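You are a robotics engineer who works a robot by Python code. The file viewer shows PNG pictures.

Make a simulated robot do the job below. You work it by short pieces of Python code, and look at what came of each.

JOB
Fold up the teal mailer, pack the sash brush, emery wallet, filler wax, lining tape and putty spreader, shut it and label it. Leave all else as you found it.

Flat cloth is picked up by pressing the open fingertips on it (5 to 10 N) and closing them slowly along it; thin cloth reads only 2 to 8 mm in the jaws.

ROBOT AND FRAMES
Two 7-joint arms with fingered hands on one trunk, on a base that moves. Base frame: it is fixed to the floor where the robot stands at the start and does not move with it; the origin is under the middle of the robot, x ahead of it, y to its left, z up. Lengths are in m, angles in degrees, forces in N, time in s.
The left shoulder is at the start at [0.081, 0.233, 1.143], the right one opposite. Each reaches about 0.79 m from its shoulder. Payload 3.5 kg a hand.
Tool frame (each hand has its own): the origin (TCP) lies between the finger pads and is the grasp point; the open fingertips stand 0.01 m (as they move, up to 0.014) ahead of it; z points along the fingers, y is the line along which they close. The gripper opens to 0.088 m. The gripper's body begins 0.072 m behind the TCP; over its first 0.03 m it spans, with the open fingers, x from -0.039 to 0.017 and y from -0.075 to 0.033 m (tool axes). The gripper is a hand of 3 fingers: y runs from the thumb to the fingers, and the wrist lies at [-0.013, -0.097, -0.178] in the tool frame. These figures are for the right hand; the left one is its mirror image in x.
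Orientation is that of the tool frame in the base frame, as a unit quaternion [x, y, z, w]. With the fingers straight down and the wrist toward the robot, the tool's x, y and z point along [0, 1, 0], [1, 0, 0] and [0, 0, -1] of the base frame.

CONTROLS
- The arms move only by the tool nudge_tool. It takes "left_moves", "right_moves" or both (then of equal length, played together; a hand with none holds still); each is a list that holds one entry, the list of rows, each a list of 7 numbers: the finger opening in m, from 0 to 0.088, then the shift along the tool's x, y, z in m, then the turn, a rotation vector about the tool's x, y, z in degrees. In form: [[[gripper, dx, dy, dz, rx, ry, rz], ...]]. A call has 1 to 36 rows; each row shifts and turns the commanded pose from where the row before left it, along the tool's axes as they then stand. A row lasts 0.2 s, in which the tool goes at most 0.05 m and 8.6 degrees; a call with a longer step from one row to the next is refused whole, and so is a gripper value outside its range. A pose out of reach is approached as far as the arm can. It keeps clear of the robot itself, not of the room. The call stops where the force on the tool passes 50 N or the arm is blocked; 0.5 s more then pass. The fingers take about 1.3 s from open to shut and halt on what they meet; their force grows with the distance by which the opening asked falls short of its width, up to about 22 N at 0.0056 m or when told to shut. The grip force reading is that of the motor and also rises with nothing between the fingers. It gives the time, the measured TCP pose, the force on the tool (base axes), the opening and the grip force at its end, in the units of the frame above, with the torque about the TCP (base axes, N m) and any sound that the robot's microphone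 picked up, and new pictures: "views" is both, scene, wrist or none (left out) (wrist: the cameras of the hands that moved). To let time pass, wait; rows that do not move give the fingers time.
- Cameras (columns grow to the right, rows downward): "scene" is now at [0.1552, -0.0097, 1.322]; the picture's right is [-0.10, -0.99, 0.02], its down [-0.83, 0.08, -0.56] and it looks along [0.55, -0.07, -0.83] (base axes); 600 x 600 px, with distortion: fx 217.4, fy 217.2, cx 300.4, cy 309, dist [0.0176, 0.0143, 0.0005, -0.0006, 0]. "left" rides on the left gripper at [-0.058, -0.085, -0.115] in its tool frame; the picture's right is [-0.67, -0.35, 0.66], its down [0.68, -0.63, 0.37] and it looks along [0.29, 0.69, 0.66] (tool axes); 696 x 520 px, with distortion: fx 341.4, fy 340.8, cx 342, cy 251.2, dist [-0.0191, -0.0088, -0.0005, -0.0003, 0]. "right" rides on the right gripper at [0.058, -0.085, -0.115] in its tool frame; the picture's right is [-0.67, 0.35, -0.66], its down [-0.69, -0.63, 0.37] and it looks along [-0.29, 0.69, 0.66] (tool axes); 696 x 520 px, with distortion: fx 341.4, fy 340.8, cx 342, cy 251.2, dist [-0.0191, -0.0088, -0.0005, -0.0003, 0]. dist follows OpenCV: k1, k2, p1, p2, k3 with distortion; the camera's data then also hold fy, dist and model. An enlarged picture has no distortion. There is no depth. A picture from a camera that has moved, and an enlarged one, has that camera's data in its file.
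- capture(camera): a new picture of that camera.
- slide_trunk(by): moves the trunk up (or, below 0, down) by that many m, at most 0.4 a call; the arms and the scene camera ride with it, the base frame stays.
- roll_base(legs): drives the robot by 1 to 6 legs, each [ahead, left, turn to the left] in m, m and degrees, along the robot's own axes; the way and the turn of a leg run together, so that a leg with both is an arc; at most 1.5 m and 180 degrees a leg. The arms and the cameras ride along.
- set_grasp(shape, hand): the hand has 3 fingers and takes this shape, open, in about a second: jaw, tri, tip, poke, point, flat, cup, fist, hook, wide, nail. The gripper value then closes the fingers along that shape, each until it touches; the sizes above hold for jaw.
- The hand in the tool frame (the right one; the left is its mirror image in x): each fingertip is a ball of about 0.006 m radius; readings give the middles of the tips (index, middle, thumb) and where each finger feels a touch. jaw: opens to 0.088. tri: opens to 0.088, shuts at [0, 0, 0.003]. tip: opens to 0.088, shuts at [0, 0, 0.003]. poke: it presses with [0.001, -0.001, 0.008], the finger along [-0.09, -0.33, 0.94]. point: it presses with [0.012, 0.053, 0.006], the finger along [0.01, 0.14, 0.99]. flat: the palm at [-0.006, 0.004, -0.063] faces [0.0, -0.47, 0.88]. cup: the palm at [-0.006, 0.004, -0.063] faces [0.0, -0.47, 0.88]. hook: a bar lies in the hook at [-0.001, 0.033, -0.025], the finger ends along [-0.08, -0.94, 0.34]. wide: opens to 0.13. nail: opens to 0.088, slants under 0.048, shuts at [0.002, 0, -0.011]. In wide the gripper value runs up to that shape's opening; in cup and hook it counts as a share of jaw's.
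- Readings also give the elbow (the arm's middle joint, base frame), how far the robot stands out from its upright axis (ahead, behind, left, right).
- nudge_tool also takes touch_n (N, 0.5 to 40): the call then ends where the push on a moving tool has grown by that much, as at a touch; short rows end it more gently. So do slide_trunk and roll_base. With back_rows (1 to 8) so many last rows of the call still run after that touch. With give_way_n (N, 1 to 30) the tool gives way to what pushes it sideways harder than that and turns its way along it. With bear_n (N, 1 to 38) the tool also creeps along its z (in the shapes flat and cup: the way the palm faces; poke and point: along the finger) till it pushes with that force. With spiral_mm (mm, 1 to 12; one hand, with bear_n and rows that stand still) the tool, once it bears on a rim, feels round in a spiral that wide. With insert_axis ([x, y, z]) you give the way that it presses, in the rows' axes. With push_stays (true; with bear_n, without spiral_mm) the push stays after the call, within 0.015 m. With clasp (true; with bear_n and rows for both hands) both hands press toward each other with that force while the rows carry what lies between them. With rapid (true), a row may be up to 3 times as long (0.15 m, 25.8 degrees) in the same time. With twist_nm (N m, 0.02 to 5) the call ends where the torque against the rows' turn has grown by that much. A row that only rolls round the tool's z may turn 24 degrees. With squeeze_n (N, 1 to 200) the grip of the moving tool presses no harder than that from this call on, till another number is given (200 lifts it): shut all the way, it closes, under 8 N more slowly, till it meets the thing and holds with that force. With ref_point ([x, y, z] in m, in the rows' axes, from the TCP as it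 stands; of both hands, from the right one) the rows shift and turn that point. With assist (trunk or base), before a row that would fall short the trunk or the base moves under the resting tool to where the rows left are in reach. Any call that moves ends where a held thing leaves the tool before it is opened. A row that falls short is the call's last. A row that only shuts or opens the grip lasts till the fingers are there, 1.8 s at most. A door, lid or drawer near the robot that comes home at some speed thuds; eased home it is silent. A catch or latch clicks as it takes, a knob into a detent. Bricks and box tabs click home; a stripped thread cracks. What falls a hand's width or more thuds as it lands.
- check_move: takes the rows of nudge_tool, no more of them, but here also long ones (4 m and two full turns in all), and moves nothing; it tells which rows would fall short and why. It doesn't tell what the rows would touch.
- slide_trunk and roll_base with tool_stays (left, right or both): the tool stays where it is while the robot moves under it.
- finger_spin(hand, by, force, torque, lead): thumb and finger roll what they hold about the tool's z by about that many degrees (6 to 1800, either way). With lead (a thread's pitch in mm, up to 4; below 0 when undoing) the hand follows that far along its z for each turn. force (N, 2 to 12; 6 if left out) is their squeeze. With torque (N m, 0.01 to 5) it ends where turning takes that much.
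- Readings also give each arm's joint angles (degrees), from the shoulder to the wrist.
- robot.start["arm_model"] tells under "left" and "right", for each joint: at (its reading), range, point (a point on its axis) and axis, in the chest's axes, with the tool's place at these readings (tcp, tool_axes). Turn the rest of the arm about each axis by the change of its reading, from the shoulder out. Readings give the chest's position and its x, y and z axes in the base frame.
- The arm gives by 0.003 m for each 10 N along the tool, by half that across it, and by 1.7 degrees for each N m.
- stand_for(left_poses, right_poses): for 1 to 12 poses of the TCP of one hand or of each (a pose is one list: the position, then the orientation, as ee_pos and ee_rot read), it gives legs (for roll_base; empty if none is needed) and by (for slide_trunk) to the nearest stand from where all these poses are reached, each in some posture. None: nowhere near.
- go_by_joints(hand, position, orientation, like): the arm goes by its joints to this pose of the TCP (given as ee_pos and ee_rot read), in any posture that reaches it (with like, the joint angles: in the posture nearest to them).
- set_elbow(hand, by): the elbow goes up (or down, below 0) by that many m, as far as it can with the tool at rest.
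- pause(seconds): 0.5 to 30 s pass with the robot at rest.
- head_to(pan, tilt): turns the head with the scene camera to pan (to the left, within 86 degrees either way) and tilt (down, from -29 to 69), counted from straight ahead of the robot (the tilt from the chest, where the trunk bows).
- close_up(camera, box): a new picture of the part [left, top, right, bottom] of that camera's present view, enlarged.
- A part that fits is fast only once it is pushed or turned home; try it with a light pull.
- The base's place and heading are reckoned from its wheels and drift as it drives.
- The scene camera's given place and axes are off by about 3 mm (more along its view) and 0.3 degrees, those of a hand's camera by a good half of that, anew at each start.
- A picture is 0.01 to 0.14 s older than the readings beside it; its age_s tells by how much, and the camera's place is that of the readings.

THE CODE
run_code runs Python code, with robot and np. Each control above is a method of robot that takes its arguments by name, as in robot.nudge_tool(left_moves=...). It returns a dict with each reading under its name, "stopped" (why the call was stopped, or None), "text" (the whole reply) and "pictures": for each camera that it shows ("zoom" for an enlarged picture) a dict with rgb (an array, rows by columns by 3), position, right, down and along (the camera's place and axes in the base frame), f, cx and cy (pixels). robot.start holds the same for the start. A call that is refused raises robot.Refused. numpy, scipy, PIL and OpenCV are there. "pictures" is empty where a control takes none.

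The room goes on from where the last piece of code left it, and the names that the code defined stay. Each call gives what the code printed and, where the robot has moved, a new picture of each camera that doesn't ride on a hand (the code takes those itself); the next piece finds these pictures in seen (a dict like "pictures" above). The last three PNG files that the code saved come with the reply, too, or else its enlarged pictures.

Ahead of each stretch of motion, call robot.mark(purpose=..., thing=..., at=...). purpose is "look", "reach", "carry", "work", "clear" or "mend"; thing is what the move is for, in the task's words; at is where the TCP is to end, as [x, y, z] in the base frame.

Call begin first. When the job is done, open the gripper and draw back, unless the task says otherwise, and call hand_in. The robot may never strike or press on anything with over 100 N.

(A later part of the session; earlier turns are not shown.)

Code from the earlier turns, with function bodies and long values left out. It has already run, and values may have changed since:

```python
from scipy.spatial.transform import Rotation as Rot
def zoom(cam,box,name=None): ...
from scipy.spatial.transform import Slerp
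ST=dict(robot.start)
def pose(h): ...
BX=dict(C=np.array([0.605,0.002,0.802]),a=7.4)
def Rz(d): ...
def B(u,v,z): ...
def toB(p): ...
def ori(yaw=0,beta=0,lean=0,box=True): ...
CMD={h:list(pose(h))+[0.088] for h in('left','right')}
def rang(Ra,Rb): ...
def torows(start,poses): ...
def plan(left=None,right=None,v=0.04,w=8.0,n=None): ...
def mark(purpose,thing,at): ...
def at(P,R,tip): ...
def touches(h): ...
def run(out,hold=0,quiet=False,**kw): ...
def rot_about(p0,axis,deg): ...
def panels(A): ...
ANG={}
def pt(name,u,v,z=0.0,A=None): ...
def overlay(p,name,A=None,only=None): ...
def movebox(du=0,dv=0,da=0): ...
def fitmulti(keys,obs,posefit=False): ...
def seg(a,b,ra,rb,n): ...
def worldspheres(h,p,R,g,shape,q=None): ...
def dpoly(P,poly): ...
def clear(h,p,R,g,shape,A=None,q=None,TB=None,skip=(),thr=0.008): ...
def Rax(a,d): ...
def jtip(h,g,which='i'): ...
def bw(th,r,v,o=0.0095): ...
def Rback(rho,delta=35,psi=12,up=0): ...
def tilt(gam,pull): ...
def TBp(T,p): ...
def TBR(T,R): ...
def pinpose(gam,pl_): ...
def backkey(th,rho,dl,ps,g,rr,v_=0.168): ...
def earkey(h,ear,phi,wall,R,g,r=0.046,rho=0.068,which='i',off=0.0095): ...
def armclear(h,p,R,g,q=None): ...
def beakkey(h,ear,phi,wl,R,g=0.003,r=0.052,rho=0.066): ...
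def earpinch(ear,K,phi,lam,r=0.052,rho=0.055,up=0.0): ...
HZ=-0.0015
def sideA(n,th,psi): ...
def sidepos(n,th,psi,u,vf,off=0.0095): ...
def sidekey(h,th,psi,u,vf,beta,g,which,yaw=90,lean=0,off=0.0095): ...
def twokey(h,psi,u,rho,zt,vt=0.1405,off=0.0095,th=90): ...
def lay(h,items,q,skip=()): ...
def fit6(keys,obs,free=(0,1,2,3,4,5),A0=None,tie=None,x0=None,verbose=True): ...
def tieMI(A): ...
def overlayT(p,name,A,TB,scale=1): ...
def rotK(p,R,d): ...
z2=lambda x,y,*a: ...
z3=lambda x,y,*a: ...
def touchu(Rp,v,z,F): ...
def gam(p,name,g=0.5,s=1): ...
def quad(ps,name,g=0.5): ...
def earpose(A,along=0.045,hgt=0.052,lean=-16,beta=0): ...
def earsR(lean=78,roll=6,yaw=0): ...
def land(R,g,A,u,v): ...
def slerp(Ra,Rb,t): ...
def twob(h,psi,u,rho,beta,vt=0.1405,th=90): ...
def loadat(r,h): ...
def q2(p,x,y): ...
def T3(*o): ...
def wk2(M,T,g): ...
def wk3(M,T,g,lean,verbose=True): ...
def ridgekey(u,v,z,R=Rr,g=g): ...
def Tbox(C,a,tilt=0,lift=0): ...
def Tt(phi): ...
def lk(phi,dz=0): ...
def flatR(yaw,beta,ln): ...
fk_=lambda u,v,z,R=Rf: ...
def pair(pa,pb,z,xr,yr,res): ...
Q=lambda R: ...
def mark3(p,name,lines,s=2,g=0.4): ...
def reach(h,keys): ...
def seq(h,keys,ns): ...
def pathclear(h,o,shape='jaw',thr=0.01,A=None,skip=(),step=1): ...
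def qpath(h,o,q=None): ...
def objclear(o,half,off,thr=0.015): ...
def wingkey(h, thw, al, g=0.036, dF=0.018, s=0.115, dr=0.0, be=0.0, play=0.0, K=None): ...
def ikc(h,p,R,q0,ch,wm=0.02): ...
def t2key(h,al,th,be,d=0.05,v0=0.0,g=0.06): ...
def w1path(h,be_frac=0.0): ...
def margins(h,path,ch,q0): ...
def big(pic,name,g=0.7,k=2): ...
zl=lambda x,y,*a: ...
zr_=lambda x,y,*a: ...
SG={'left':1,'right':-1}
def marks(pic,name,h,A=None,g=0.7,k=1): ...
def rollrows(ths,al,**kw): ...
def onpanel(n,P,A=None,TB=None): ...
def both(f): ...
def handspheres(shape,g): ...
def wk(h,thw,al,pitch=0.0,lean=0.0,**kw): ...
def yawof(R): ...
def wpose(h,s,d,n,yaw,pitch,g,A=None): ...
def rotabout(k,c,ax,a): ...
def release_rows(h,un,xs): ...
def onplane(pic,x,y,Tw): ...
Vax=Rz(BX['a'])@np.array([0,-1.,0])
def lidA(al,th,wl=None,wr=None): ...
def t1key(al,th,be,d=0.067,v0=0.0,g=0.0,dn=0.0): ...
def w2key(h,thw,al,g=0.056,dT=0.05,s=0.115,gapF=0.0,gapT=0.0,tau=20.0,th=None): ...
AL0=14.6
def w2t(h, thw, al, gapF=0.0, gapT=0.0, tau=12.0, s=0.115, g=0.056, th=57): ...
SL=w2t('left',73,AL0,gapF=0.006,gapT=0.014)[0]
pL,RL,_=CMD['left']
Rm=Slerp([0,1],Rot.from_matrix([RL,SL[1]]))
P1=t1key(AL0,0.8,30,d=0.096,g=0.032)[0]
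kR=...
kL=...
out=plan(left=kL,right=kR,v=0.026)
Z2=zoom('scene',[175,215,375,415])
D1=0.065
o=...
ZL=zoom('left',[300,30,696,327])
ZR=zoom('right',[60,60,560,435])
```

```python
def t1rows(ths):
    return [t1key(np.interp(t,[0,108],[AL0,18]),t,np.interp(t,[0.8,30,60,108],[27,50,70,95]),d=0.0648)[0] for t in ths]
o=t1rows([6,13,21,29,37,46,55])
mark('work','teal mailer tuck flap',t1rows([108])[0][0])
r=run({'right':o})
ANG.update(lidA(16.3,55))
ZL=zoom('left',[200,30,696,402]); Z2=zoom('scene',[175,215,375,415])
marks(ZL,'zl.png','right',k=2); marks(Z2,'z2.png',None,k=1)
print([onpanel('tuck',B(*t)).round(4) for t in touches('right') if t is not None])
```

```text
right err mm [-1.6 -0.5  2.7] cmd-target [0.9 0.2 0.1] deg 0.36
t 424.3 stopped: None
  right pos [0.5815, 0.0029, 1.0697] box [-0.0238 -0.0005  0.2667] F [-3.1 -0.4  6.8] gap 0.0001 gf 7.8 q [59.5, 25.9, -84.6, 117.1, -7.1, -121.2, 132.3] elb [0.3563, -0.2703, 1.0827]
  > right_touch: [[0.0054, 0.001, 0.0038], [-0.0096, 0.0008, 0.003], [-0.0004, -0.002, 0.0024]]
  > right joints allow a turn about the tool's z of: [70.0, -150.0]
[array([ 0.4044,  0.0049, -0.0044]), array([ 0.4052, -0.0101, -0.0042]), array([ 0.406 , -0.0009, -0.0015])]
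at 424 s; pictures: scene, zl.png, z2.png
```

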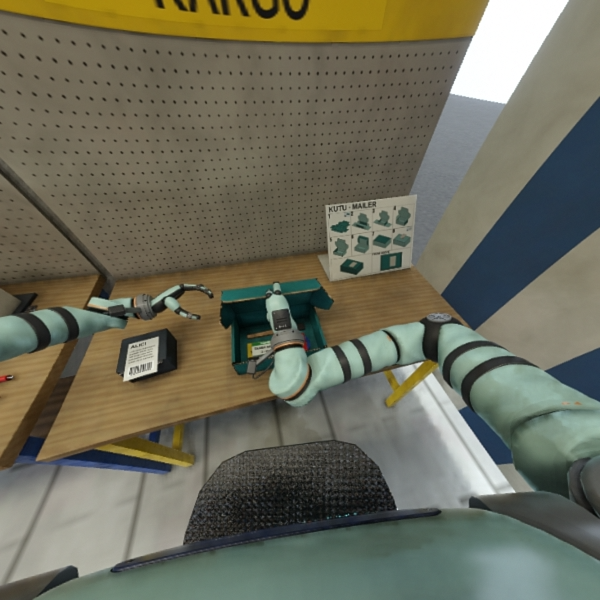

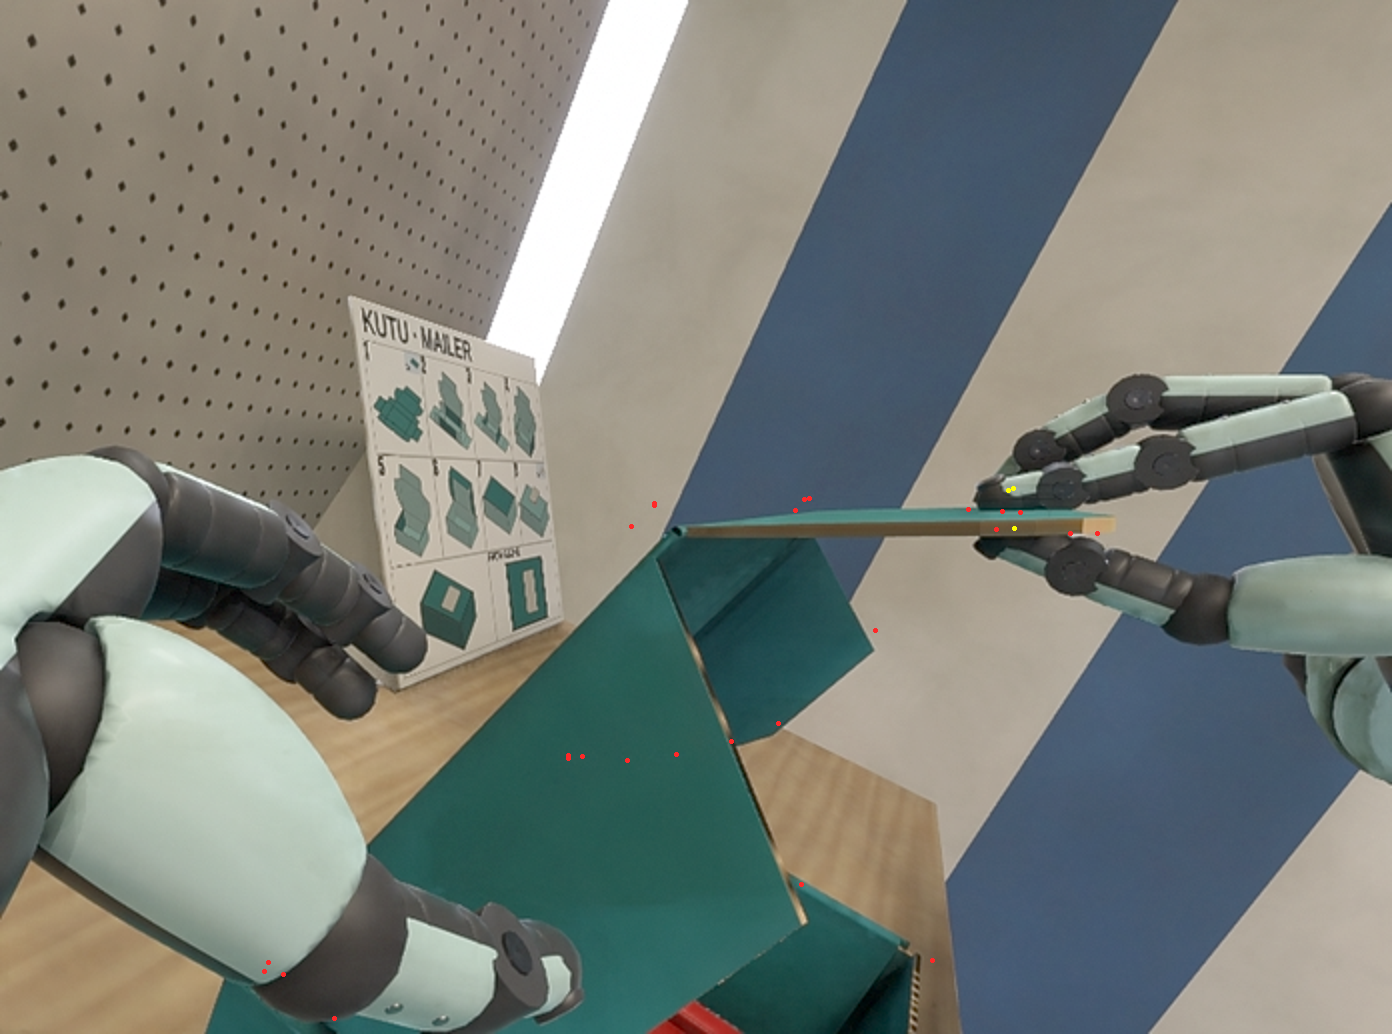

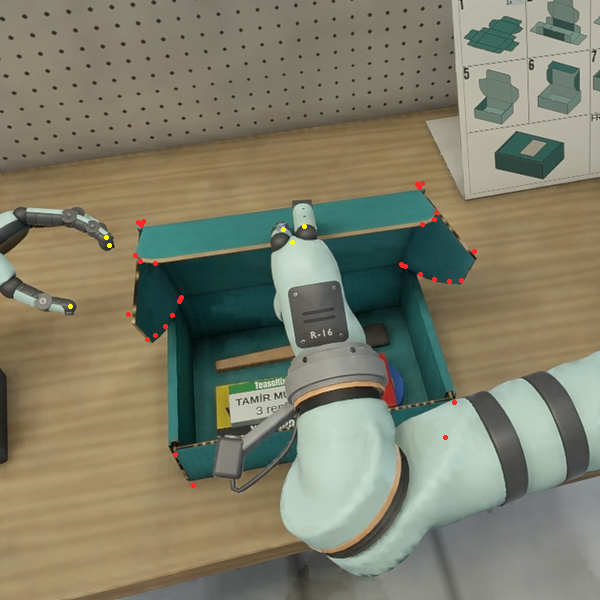

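```python
Z2=zoom('scene',[200,270,350,420]); big(Z2,'z2.png')
print(ST['right_wrist_torque'])
```

```text
[0.02, -0.04, -0.01]
at 424 s; pictures: z2.png
```

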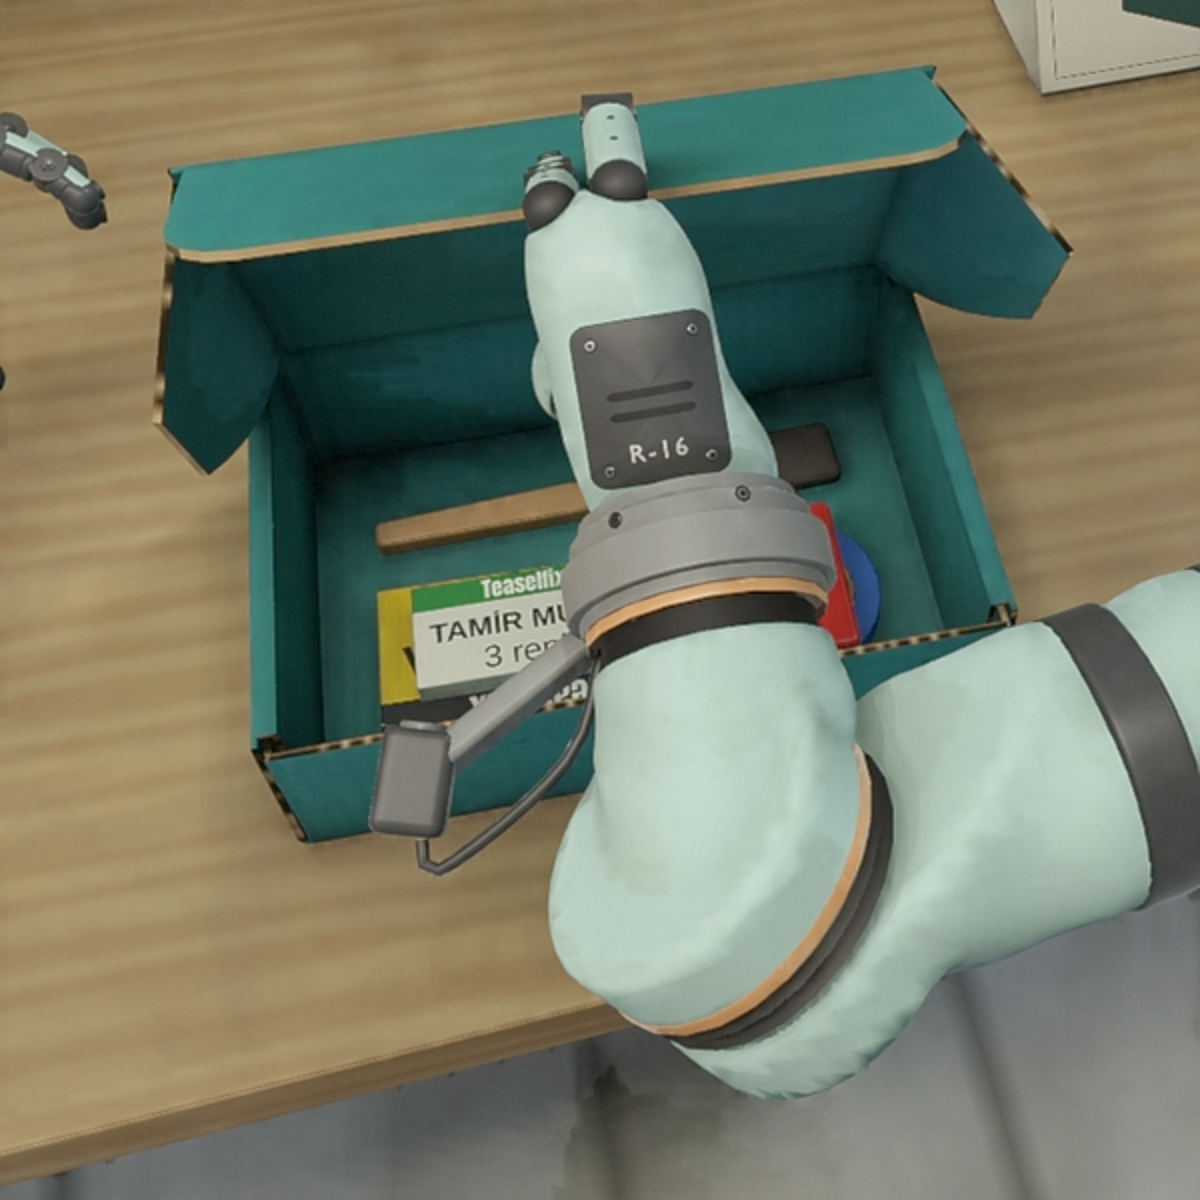

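```python
oS=[z2(168,171,'lid',0.338,0.122,-0.003),z2(936,66,'lid',0.338,-0.122,-0.003),z2(268,760,'F',-0.168,0.130),z2(1006,622,'F',-0.168,-0.130),z2(316,464,'base',0.086,0.125,0),z2(870,375,'base',0.086,-0.125,0),z2(162,424,'WL',0.307,0.194),z2(210,474,'WL',0.243,0.194),z2(1067,254,'WR',0.307,-0.194),z2(1031,318,'WR',0.243,-0.194),z2(206,263,'tuck',0.414,0.10),z2(935,160,'tuck',0.414,-0.10)]
oL=[zl(806,921,'WL',0.307,0.194),zl(873,649,'WR',0.307,-0.194),zl(657,556,'WL',0.331,0.122,-0.003),zl(1114,531,'tuck',0.414,0.10)]
A_,TB_=fit6(['lid','WL','WR','tuck'],oS+oL,free=(0,1,5))
A2,TB2=fit6(['lid','WL','WR','tuck'],oS+oL)
p,R=pose('right'); P=(toB(p+R@[0,0,0.003])-TB_[:3,3])@TB_[:3,:3]; F=-np.array([-3.1,0,6.8])
for nm,c in(('tuck',pt('lid',0.338,0,HZ,A_)),('lid',pt('K',0.168,0,HZ,A_))): print(nm,-np.cross(P-c,F)[1])
print(onpanel('tuck',p+R@[0,0,0.003],A_,TB_))
```

```text
{'lid': 22.3, 'WL': 76.0, 'WR': 55.9, 'tuck': 44.8} pose mm/deg [ 5.1 -0.2  0.   0.   0.  -0.1] 
res [[1.2, -0.5], [-1.8, -0.2], [-0.3, -0.9], [0.9, -0.1], [-0.5, 0.8], [1.3, 0.3], [0.1, -0.1], [0.4, -0.2], [0.1, 0.1], [-0.7, -0.6], [3.9, 0.5], [-2.9, 0.7], [-0.7, 1.3], [0.5, -0.5], [-2.6, -0.4], [4.5, -1.0]]
{'lid': 21.9, 'WL': 75.9, 'WR': 55.8, 'tuck': 44.8} pose mm/deg [ 5.9 -0.1 -0.9  0.1 -0.5 -0. ] 
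res [[1.5, -0.6], [-1.7, -0.1], [0.1, -0.2], [0.7, 0.7], [-0.8, 0.3], [0.9, -0.0], [0.2, -0.2], [0.3, -0.3], [0.2, 0.2], [-0.7, -0.5], [4.4, 0.4], [-2.6, 0.8], [-0.7, 1.1], [-0.1, -0.2], [-2.5, -0.5], [4.3, -1.1]]
tuck 0.2933872965394563
lid 0.2099158226774338
[ 0.4001 -0.0003 -0.0035]
at 424 s; pictures: none, as the robot has not moved
```

```python
movebox(0.0051,-0.0002,-0.1); ANG.update(lid=22.3,WL=76.0,WR=55.9,tuck=44.8)
def t1rows(ths,al=20.5):
    return [t1key(al,t,np.interp(t,[45,104],[67,99]),d=0.062)[0] for t in ths]
k=t1rows([45],20.7)[0]; print(toB(k[0])-toB(CMD['right'][0]),rang(k[1],CMD['right'][1]))
o=t1rows([57,66,75,84,92,99,104])
for (p,R,g),t in list(zip(o,[57,66,75,84,92,99,104]))[-2:]: print(clear('right',p,R,0.003,'jaw',A=lidA(20.5,t),thr=0.02))
print(robot.check_move(right_moves=[torows(CMD['right'],o)])['text'][:100])
r=run({'right':o})
ANG.update(lidA(20.5,102))
ZL=zoom('left',[200,80,696,452]); Z2=zoom('scene',[200,270,350,420])
marks(ZL,'zl.png','right',k=2); marks(Z2,'z2.png',None,k=2)
```

```text
box {'C': array([ 0.6102, -0.0002,  0.803 ]), 'a': np.float64(-6.835818638182064)}
[-0.0032 -0.0003  0.0005] 0.34801017643996895
[(-1.7, 'ttip', 'tuck'), (-0.0, 'itip', 'tuck'), (0.5, 'mtip', 'tuck'), (3.7, 'tmid', 'tuck'), (10.5, 'imid', 'tuck'), (11.4, 'mmid', 'tuck')]
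[(-1.8, 'ttip', 'tuck'), (-0.2, 'itip', 'tuck'), (0.3, 'mtip', 'tuck'), (3.4, 'tmid', 'tuck'), (10.6, 'imid', 'tuck'), (11.5, 'mmid', 'tuck'), (17.5, 'cam', 'F')]
every row is in reach
right fingertips at the last pose, as now bent (base frame): [[0.59, 0.008, 1.
  right err mm [-2.  -0.5  0.2] cmd-target [-1.1 -0.3  0.1] deg 0.58
t 426.1 stopped: None
  right pos [0.5845, 0.0024, 1.0058] box [-0.0259 -0.0005  0.2028] F [-1.9 -0.7  6.4] gap 0.0001 gf 8.0 q [51.1, 15.6, -94.0, 79.5, -40.3, -128.9, 160.9] elb [0.3344, -0.2262, 1.0237]
  > right_touch: [[0.0064, 0.0018, 0.0046], [-0.012, 0.002, 0.0076], [0.0013, -0.0066, -0.004]]
  > right joints allow a turn about the tool's z of: [20.0, -160.0]
at 426 s; pictures: scene, zl.png, z2.png
```

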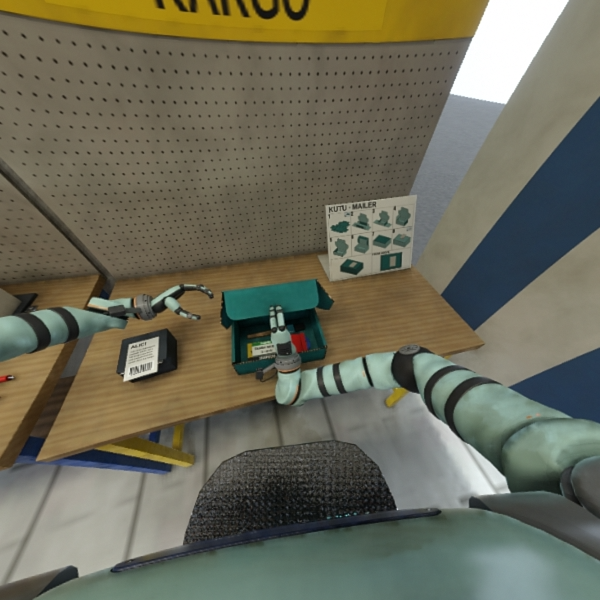

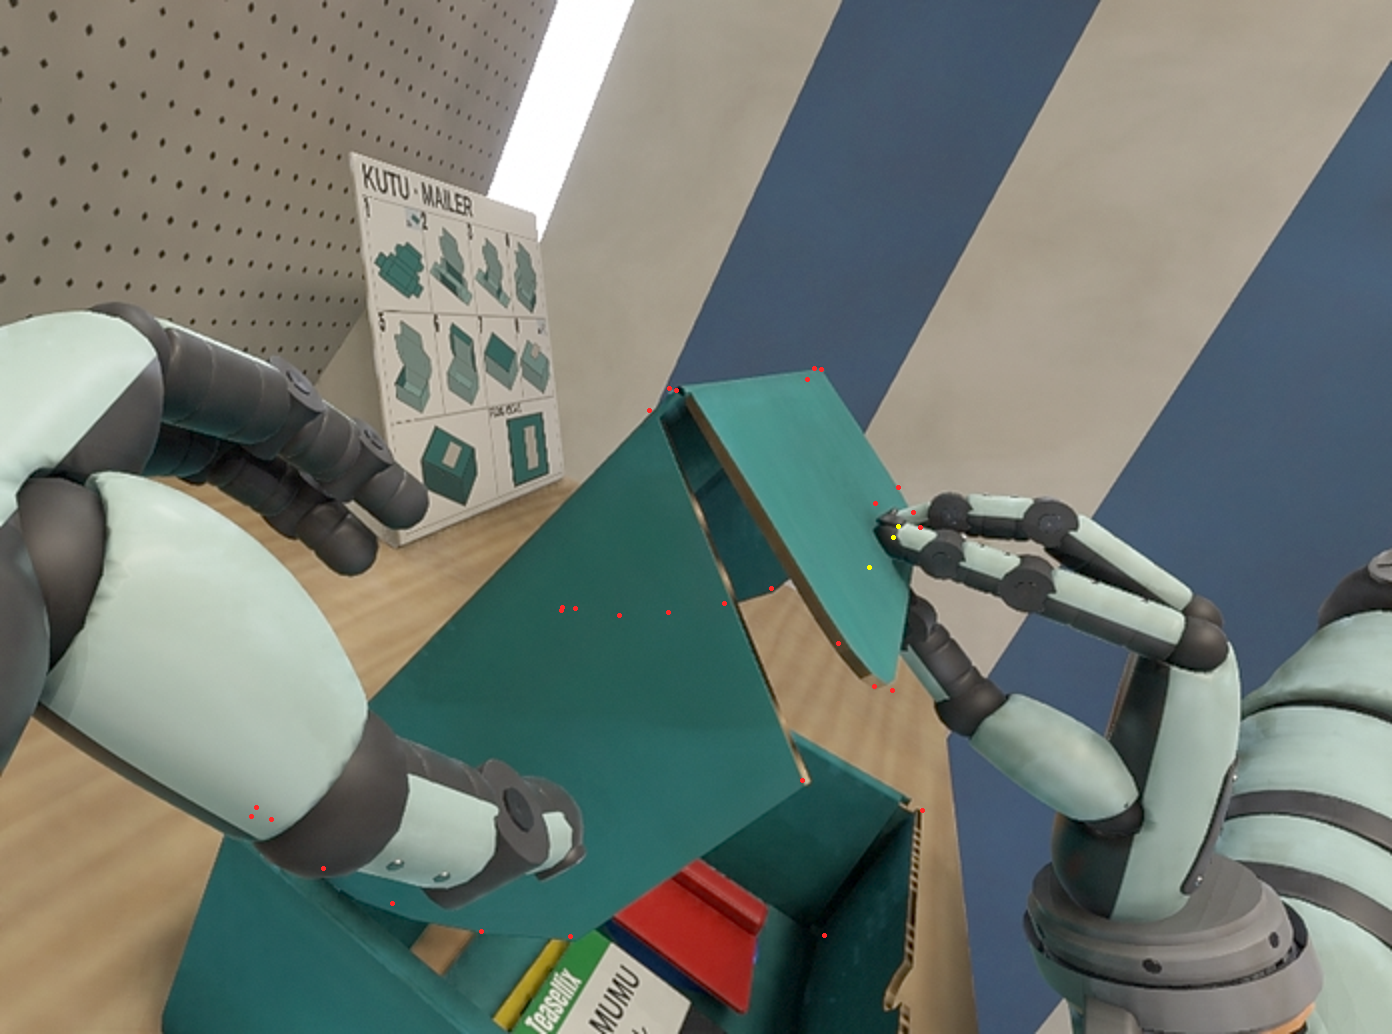

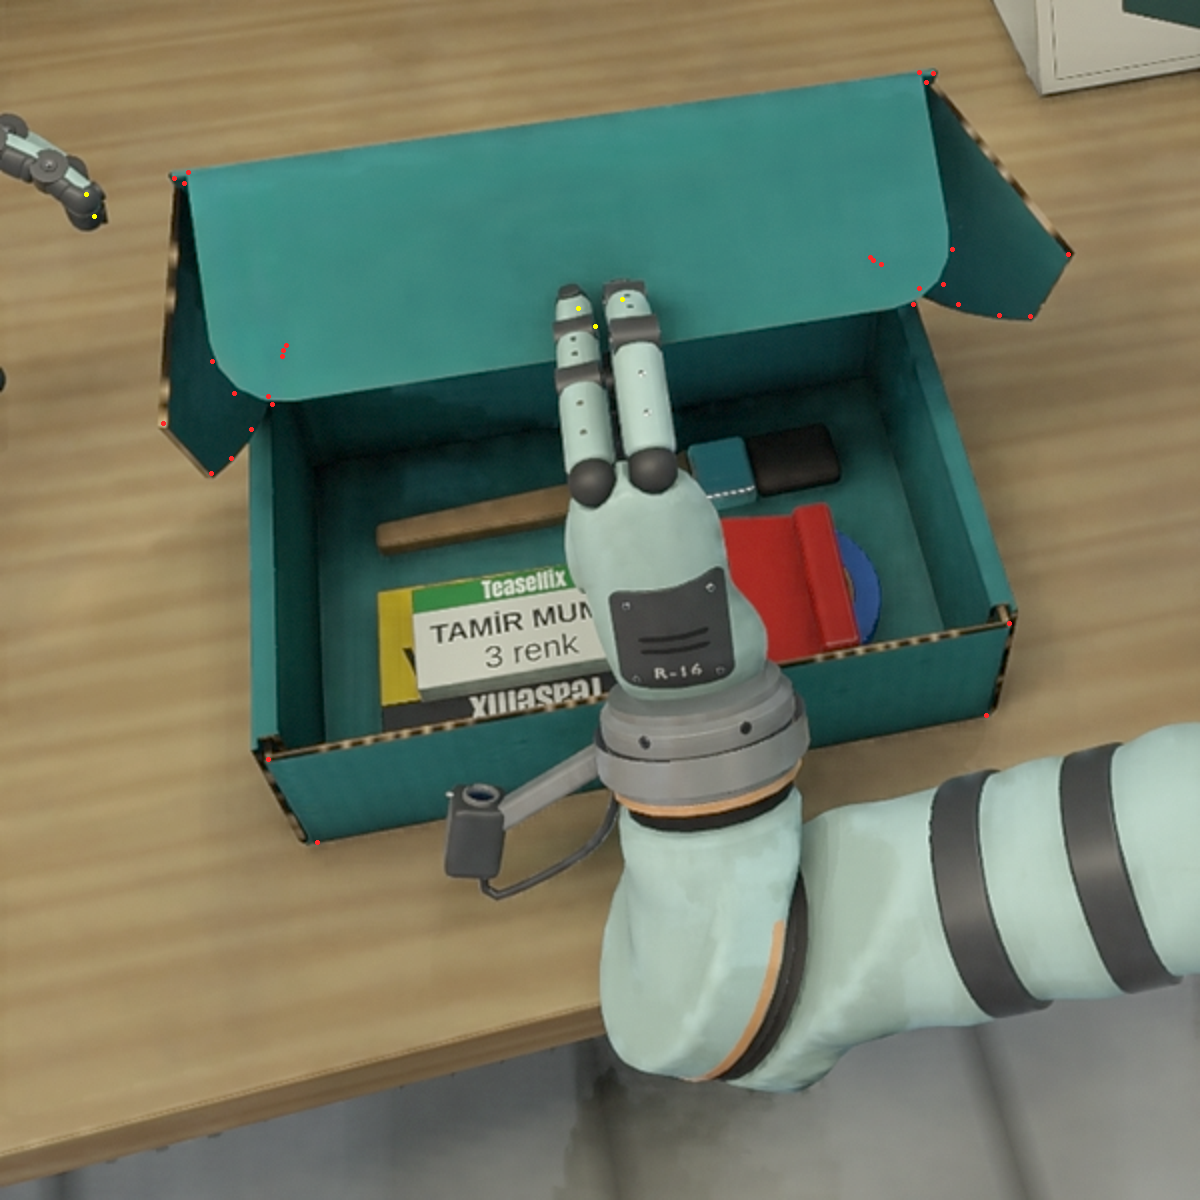

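```python
rel=[t1key(20,97,96,d=0.062,g=0.012)[0],t1key(19,88,92,d=0.063,g=0.024)[0],t1key(18,79,87,d=0.066,g=0.032)[0],t1key(17,72,83,d=0.074,g=0.032)[0],t1key(16,68,80,d=0.092,g=0.032)[0]]
Asv=dict(ANG); ANG.update(lidA(15,57,74,56))
SR=w2t('right',56,15,gapF=0.006,gapT=0.03)[0]; print(toB(SR[0]))
c0=CMD['right']; CMD['right']=list(rel[-1])
Rm=Slerp([0,1],Rot.from_matrix([rel[-1][1],SR[1]]))
kR=[(B(-0.075,-0.07,0.275),Rm(0.2).as_matrix(),0.04),(B(-0.05,-0.2,0.25),Rm(0.6).as_matrix(),0.056),(B(0.015,-0.225,0.205),Rm(0.9).as_matrix(),0.056),(B(0.044,-0.185,0.19),SR[1],0.056)]
o=plan(right=kR,v=0.03)['right']; CMD['right']=c0
print(len(o)); pathclear('right',rel[-1:]+o,thr=0.015); print(qpath('right',rel+o)[0].round())
print(robot.check_move(right_moves=[torows(CMD['right'],rel+o)])['text'][:300])
```

```text
[ 0.0464 -0.1819  0.1867]
15
right 0 [0.559 0.006 1.056] [(12.6, 'mtip', 'tuck'), (13.4, 'itip', 'tuck')] 0.0
right q end [ 55.  36. -43.  36. -62.  95. 116.]
[[  52.   17.  -94.   84.  -37. -127.  158.]
 [  54.   19.  -94.   91.  -34. -126.  153.]
 [  55.   22.  -93.   98.  -29. -124.  148.]
 [  56.   23.  -92.  104.  -26. -124.  144.]
 [  56.   24.  -91.  110.  -23. -125.  140.]
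 [  57.   33.  -92.  121.  -20. -121.  141.]
 [  59.   42.  -93.  130.  -19. -115.  143.]
 [  62.   51.  -94.  136.  -18. -106.  148.]
 [  66.   61.  -97.  138.  -21.  -94.  154.]
 [  69.   70. -101.  137.  -28.  -79.  161.]
 [  72.   78. -103.  134.  -39.  -63.  170.]
 [  49.   82.  -74.  129.  -53.  -37.  172.]
 [  18.   71.  -31.  121.  -66.   -1.  163.]
 [  15.   64.  -22.  114.  -61.   19.  150.]
 [  18.   61.  -21.  106.  -57.   33.  143.]
 [  24.   58.  -24.   95.  -56.   47.  137.]
 [  31.   54.  -28.   82.  -56.   60.  132.]
 [  39.   50.  -33.   67.  -57.   73.  127.]
 [  47.   44.  -38.   53.  -59.   85.  122.]
 [  55.   36.  -43.   36.  -62.   95.  116.]]
every row is in reach
right fingertips at the last pose, as now bent (base frame): [[0.633, -0.183, 0.997], [0.639, -0.186, 0.984], [0.624, -0.189, 0.991]]
at 426 s; pictures: scene
```

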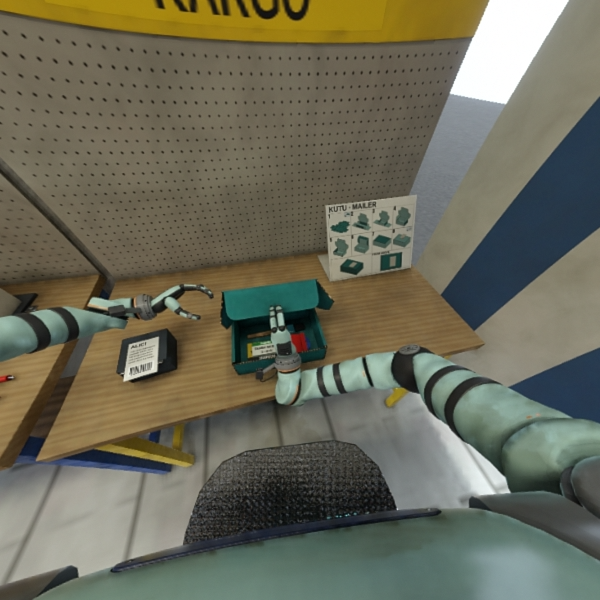

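```python
SR=w2t('right',56,15,gapF=0.006,gapT=0.022,tau=18)[0]; print(toB(SR[0]))
best=None
for yaw1,pit1 in((20,55),(35,45),(45,40),(55,40),(35,30)):
    Rmid=Rax(Vax,pit1)@ori(yaw1)
    Rm=Slerp([0,1],Rot.from_matrix([Rmid,SR[1]])); R0=Slerp([0,1],Rot.from_matrix([rel[-1][1],Rmid]))
    CMD['right']=list(rel[-1])
    kR=[(B(-0.07,-0.06,0.275),R0(0.5).as_matrix(),0.04),(B(-0.06,-0.17,0.255),Rmid,0.056),(B(0.005,-0.215,0.21),Rm(0.7).as_matrix(),0.056),SR]
    o_=plan(right=kR,v=0.03)['right']; CMD['right']=c0
    Qs,em=qpath('right',rel+o_); print(yaw1,pit1,len(o_),np.abs(np.diff(Qs,axis=0)).max(0).round(),Qs.max(0).round(),Qs[-1].round())
    if (yaw1,pit1)==(45,40): o=o_
pathclear('right',rel[-1:]+o,thr=0.015)
print(robot.check_move(right_moves=[torows(CMD['right'],rel+o)])['text'][:60])
```

```text
[ 0.0464 -0.1722  0.1869]
20 55 18 [35.  9. 46. 16. 19. 30. 25.] [ 80.  85. -45. 140.  -9.  82. 172.] [ 57.  41. -55.  46. -49.  82. 119.]
35 45 19 [15.  9. 19. 14. 10. 15.  7.] [ 88.  86. -65. 142.  -4.  79. 158.] [ 62.  44. -71.  46. -32.  79. 113.]
45 40 19 [10. 10. 12. 13.  6. 17.  7.] [ 97.  86. -82. 142.  -3.  79. 158.] [ 67.  45. -85.  46. -18.  79. 108.]
55 40 21 [11.  8. 13. 11.  6. 16.  6.] [106.  85. -85. 142.  -5.  79. 158.] [ 68.  45. -87.  46. -16.  79. 107.]
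35 30 18 [ 6. 10.  4. 15.  7. 17.  9.] [ 91.  85. -91. 143.  14.  82. 158.] [  75.   44. -107.   46.    2.   82.   98.]
right 0 [0.559 0.006 1.056] [(12.6, 'mtip', 'tuck'), (13.4, 'itip', 'tuck')] 0.0
right q end [ 67.  45. -84.  46. -19.  79. 108.]
every row is in reach
right fingertips at the last pose, as
at 426 s; pictures: scene
```

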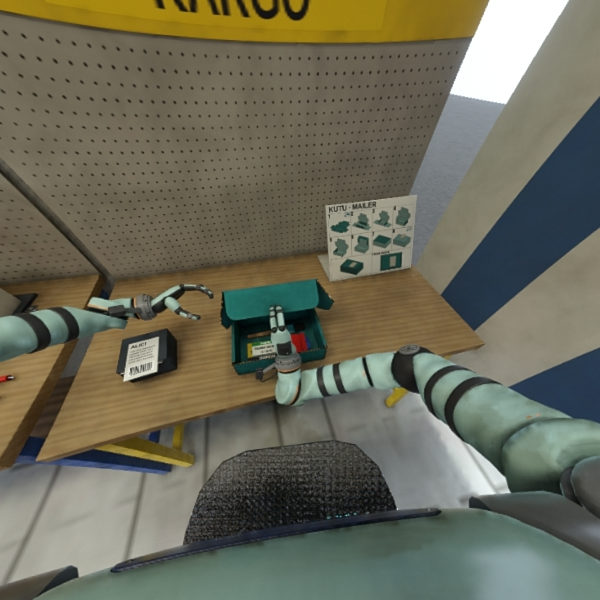

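```python
Rmid=Rax(Vax,33)@ori(38)
Rm=Slerp([0,1],Rot.from_matrix([Rmid,SR[1]])); R0=Slerp([0,1],Rot.from_matrix([rel[-1][1],Rmid]))
CMD['right']=list(rel[-1])
kR=[(B(-0.065,-0.06,0.275),R0(0.5).as_matrix(),0.04),(B(-0.05,-0.175,0.25),Rmid,0.056),(B(0.005,-0.215,0.21),Rm(0.7).as_matrix(),0.056),(SR[0]+0.012*Vax+[0,0,0.003],SR[1],0.056)]
o=plan(right=kR,v=0.03)['right']; CMD['right']=c0
o=[(p,R,0.056 if i>1 else 0.044) for i,(p,R,g) in enumerate(o)]
pathclear('right',o,thr=0.015)
t=robot.check_move(right_moves=[torows(CMD['right'],rel+o)])['text'][:60]; print(t)
if t.startswith('every'):
    mark('clear','teal mailer tuck flap',rel[-1][0])
    r=run({'right':rel},squeeze_n=200,quiet=True); print(r['stopped'],ST['right_wrist_force'],ST['right_finger_gap'])
    if not r['stopped']:
        mark('reach','teal mailer right lid wing',SR[0])
        r=run({'right':o},hold=1)
ZL=zoom('left',[200,80,696,452]); ZR=zoom('right',[0,80,496,452]); Z2=zoom('scene',[190,250,360,420])
marks(ZL,'zl.png','left',k=2); marks(ZR,'zr.png','right',k=2); marks(Z2,'z2.png',None,k=2)
```

```text
right 5 [ 0.539 -0.115  1.068] [(12.3, 'itip', 'tuck')] 0.0
right q end [ 72.  45. -97.  45.  -8.  83. 102.]
every row is in reach
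right fingertips at the last pose, as 
None [0.8, -0.8, 0.8] 0.0316
  right err mm [ 0.4  0.3 -2.1] cmd-target [ 0.6 -0.3 -0.7] deg 0.23
t 432.8 stopped: None
  right pos [0.6348, -0.1883, 0.9908] box [ 0.0468 -0.1839  0.1878] F [ 0.   0.8 -0.1] gap 0.0581 gf 0.0 q [71.4, 46.8, -96.1, 47.8, -7.7, 80.2, 102.5] elb [0.3447, -0.3557, 1.1731]
  > right joints allow a turn about the tool's z of: [60.0, -10.0]
at 433 s; pictures: scene, zl.png, zr.png, z2.png
```

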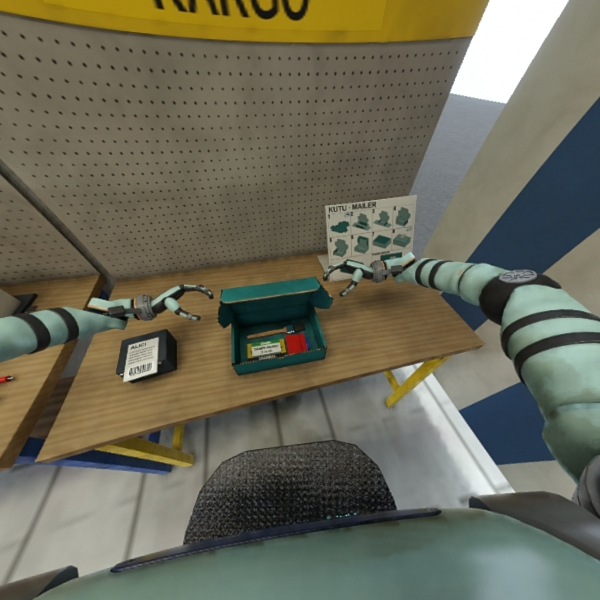

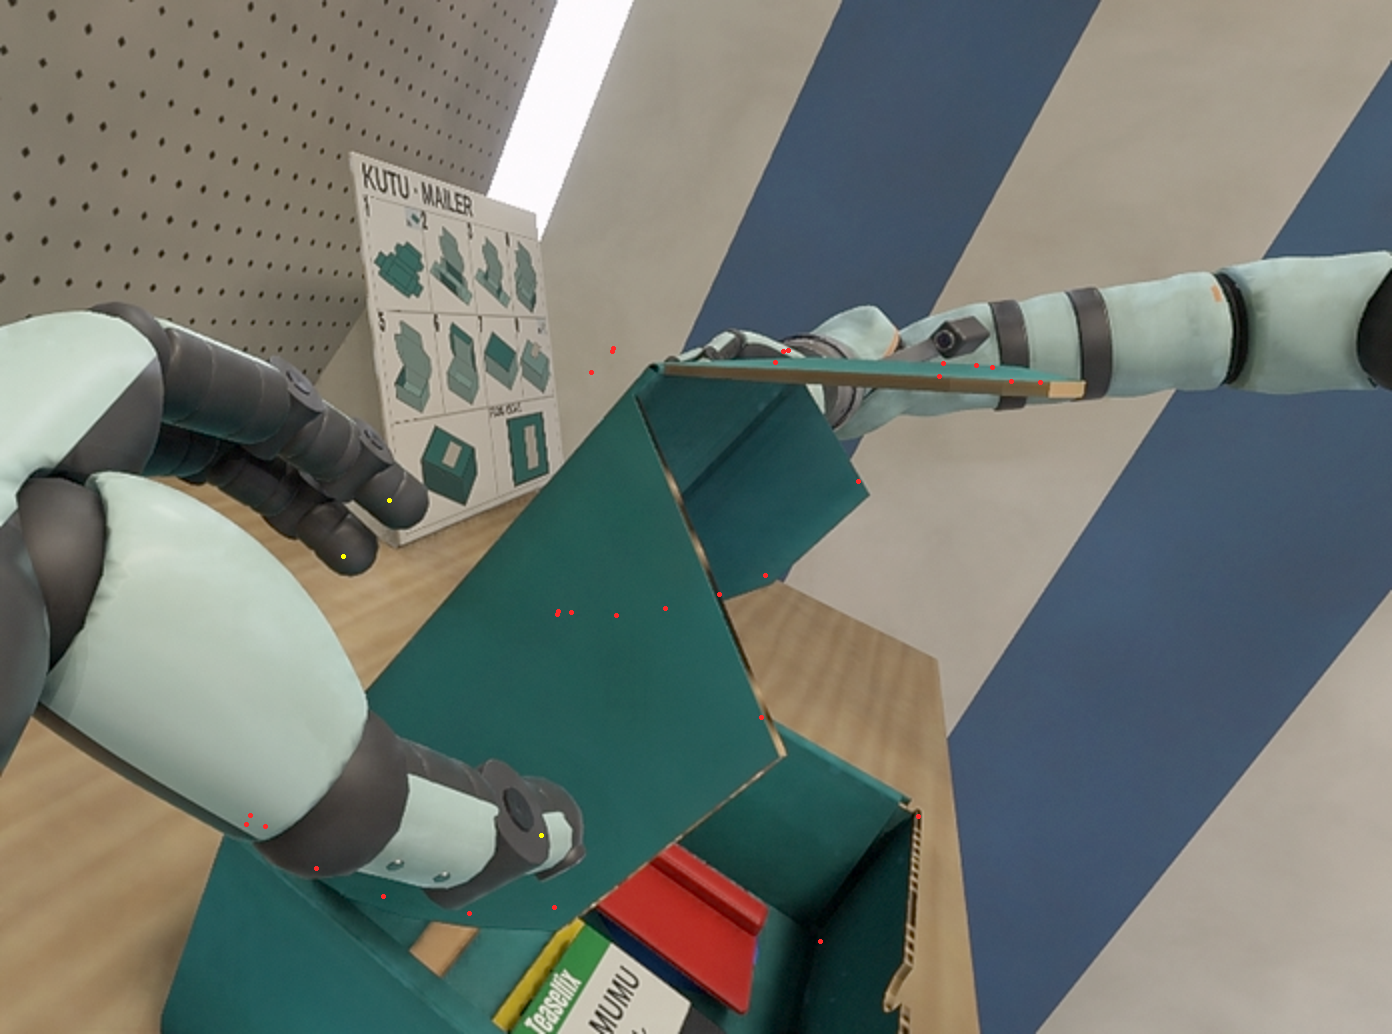

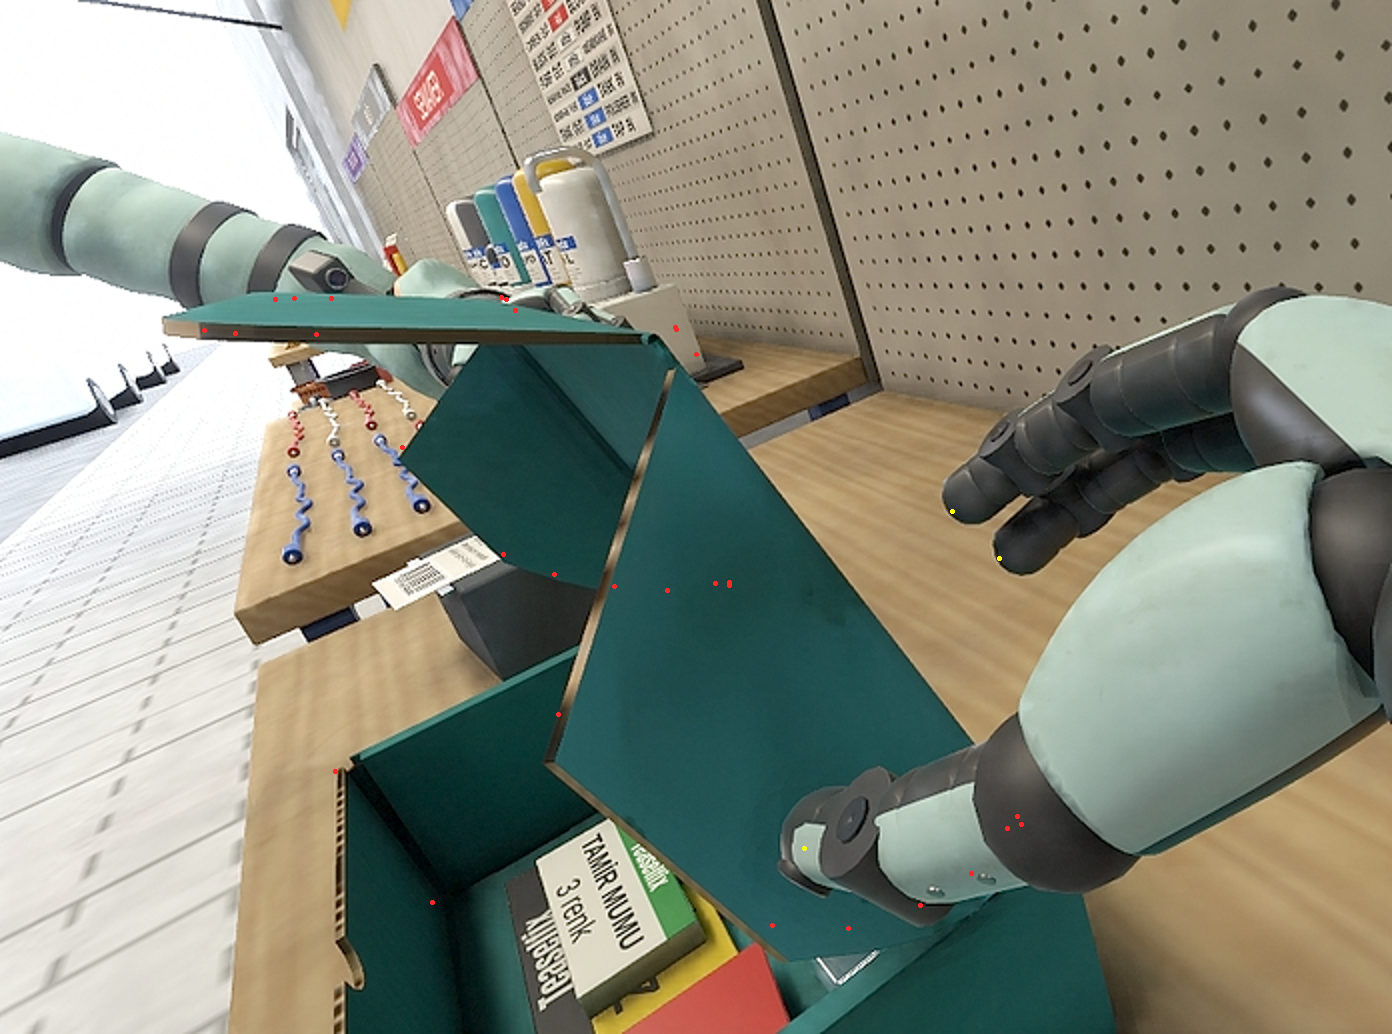

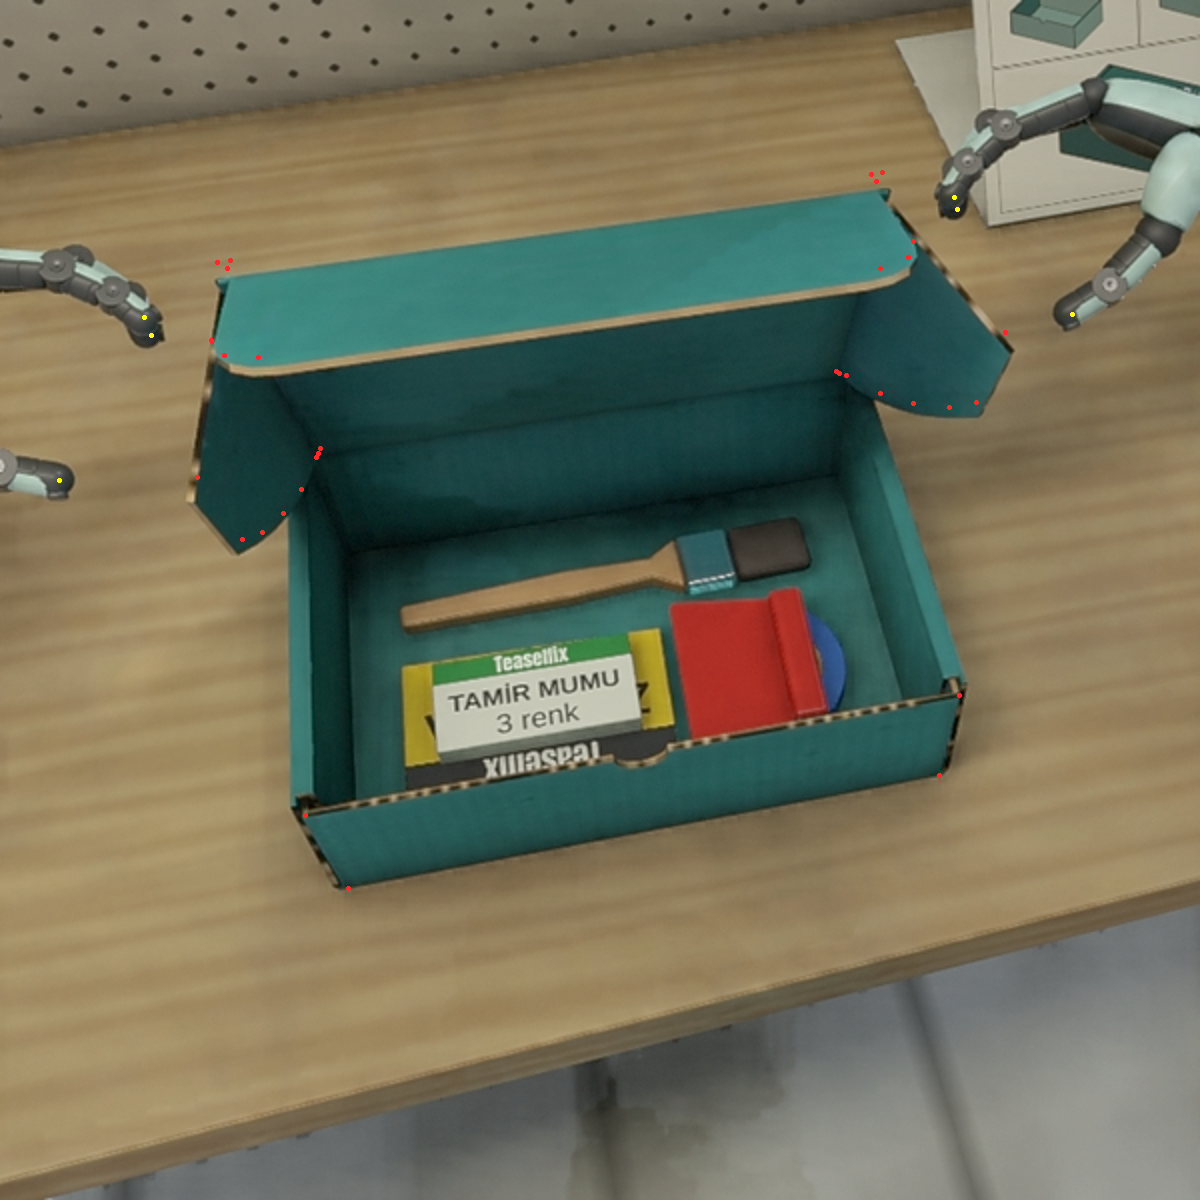

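```python
oS=[z2(215,281,'lid',0.338,0.122,-0.003),z2(890,188,'lid',0.338,-0.122,-0.003),z2(305,816,'F',-0.168,0.130),z2(958,694,'F',-0.168,-0.130),z2(348,553,'base',0.086,0.125,0),z2(837,473,'base',0.086,-0.125,0),z2(196,500,'WL',0.307,0.194),z2(241,553,'WL',0.243,0.194),z2(1009,351,'WR',0.307,-0.194),z2(979,416,'WR',0.243,-0.194),z2(262,376,'tuck',0.414,0.095),z2(878,290,'tuck',0.414,-0.095)]
oL=[zl(781,756,'WL',0.307,0.194,-0.003),zl(870,494,'WR',0.307,-0.194),zl(636,396,'WL',0.331,0.122,-0.003),zl(1084,395,'tuck',0.414,0.10)]
oR=[zr_(557-8,763-5,'WR',0.307,-0.194,-0.003),zr_(399-8,459-5,'WL',0.307,0.194),zr_(676-8,369-5,'WR',0.331,-0.122,-0.003),zr_(165-8,334-5,'tuck',0.414,-0.10)]
A_,TB_=fit6(['lid','WL','WR','tuck'],oS+oL+oR,free=(0,1,5))
```

```text
{'lid': 19.4, 'WL': 72.7, 'WR': 55.6, 'tuck': 51.8} pose mm/deg [-0.8 -0.2  0.   0.   0.   0.1] 
res [[1.1, -1.8], [-1.9, -1.4], [0.0, 0.3], [0.7, 0.5], [-0.6, 2.3], [1.3, 1.9], [-0.1, -0.0], [0.1, 0.1], [-0.0, -0.1], [-0.7, -0.9], [5.9, -1.7], [-4.1, -1.7], [-1.4, 1.6], [-2.3, 0.4], [-4.4, -0.1], [1.0, 0.2], [-0.9, -0.0], [0.2, 4.1], [0.7, 2.1], [-1.7, 2.5]]
at 433 s; pictures: none, as the robot has not moved
```

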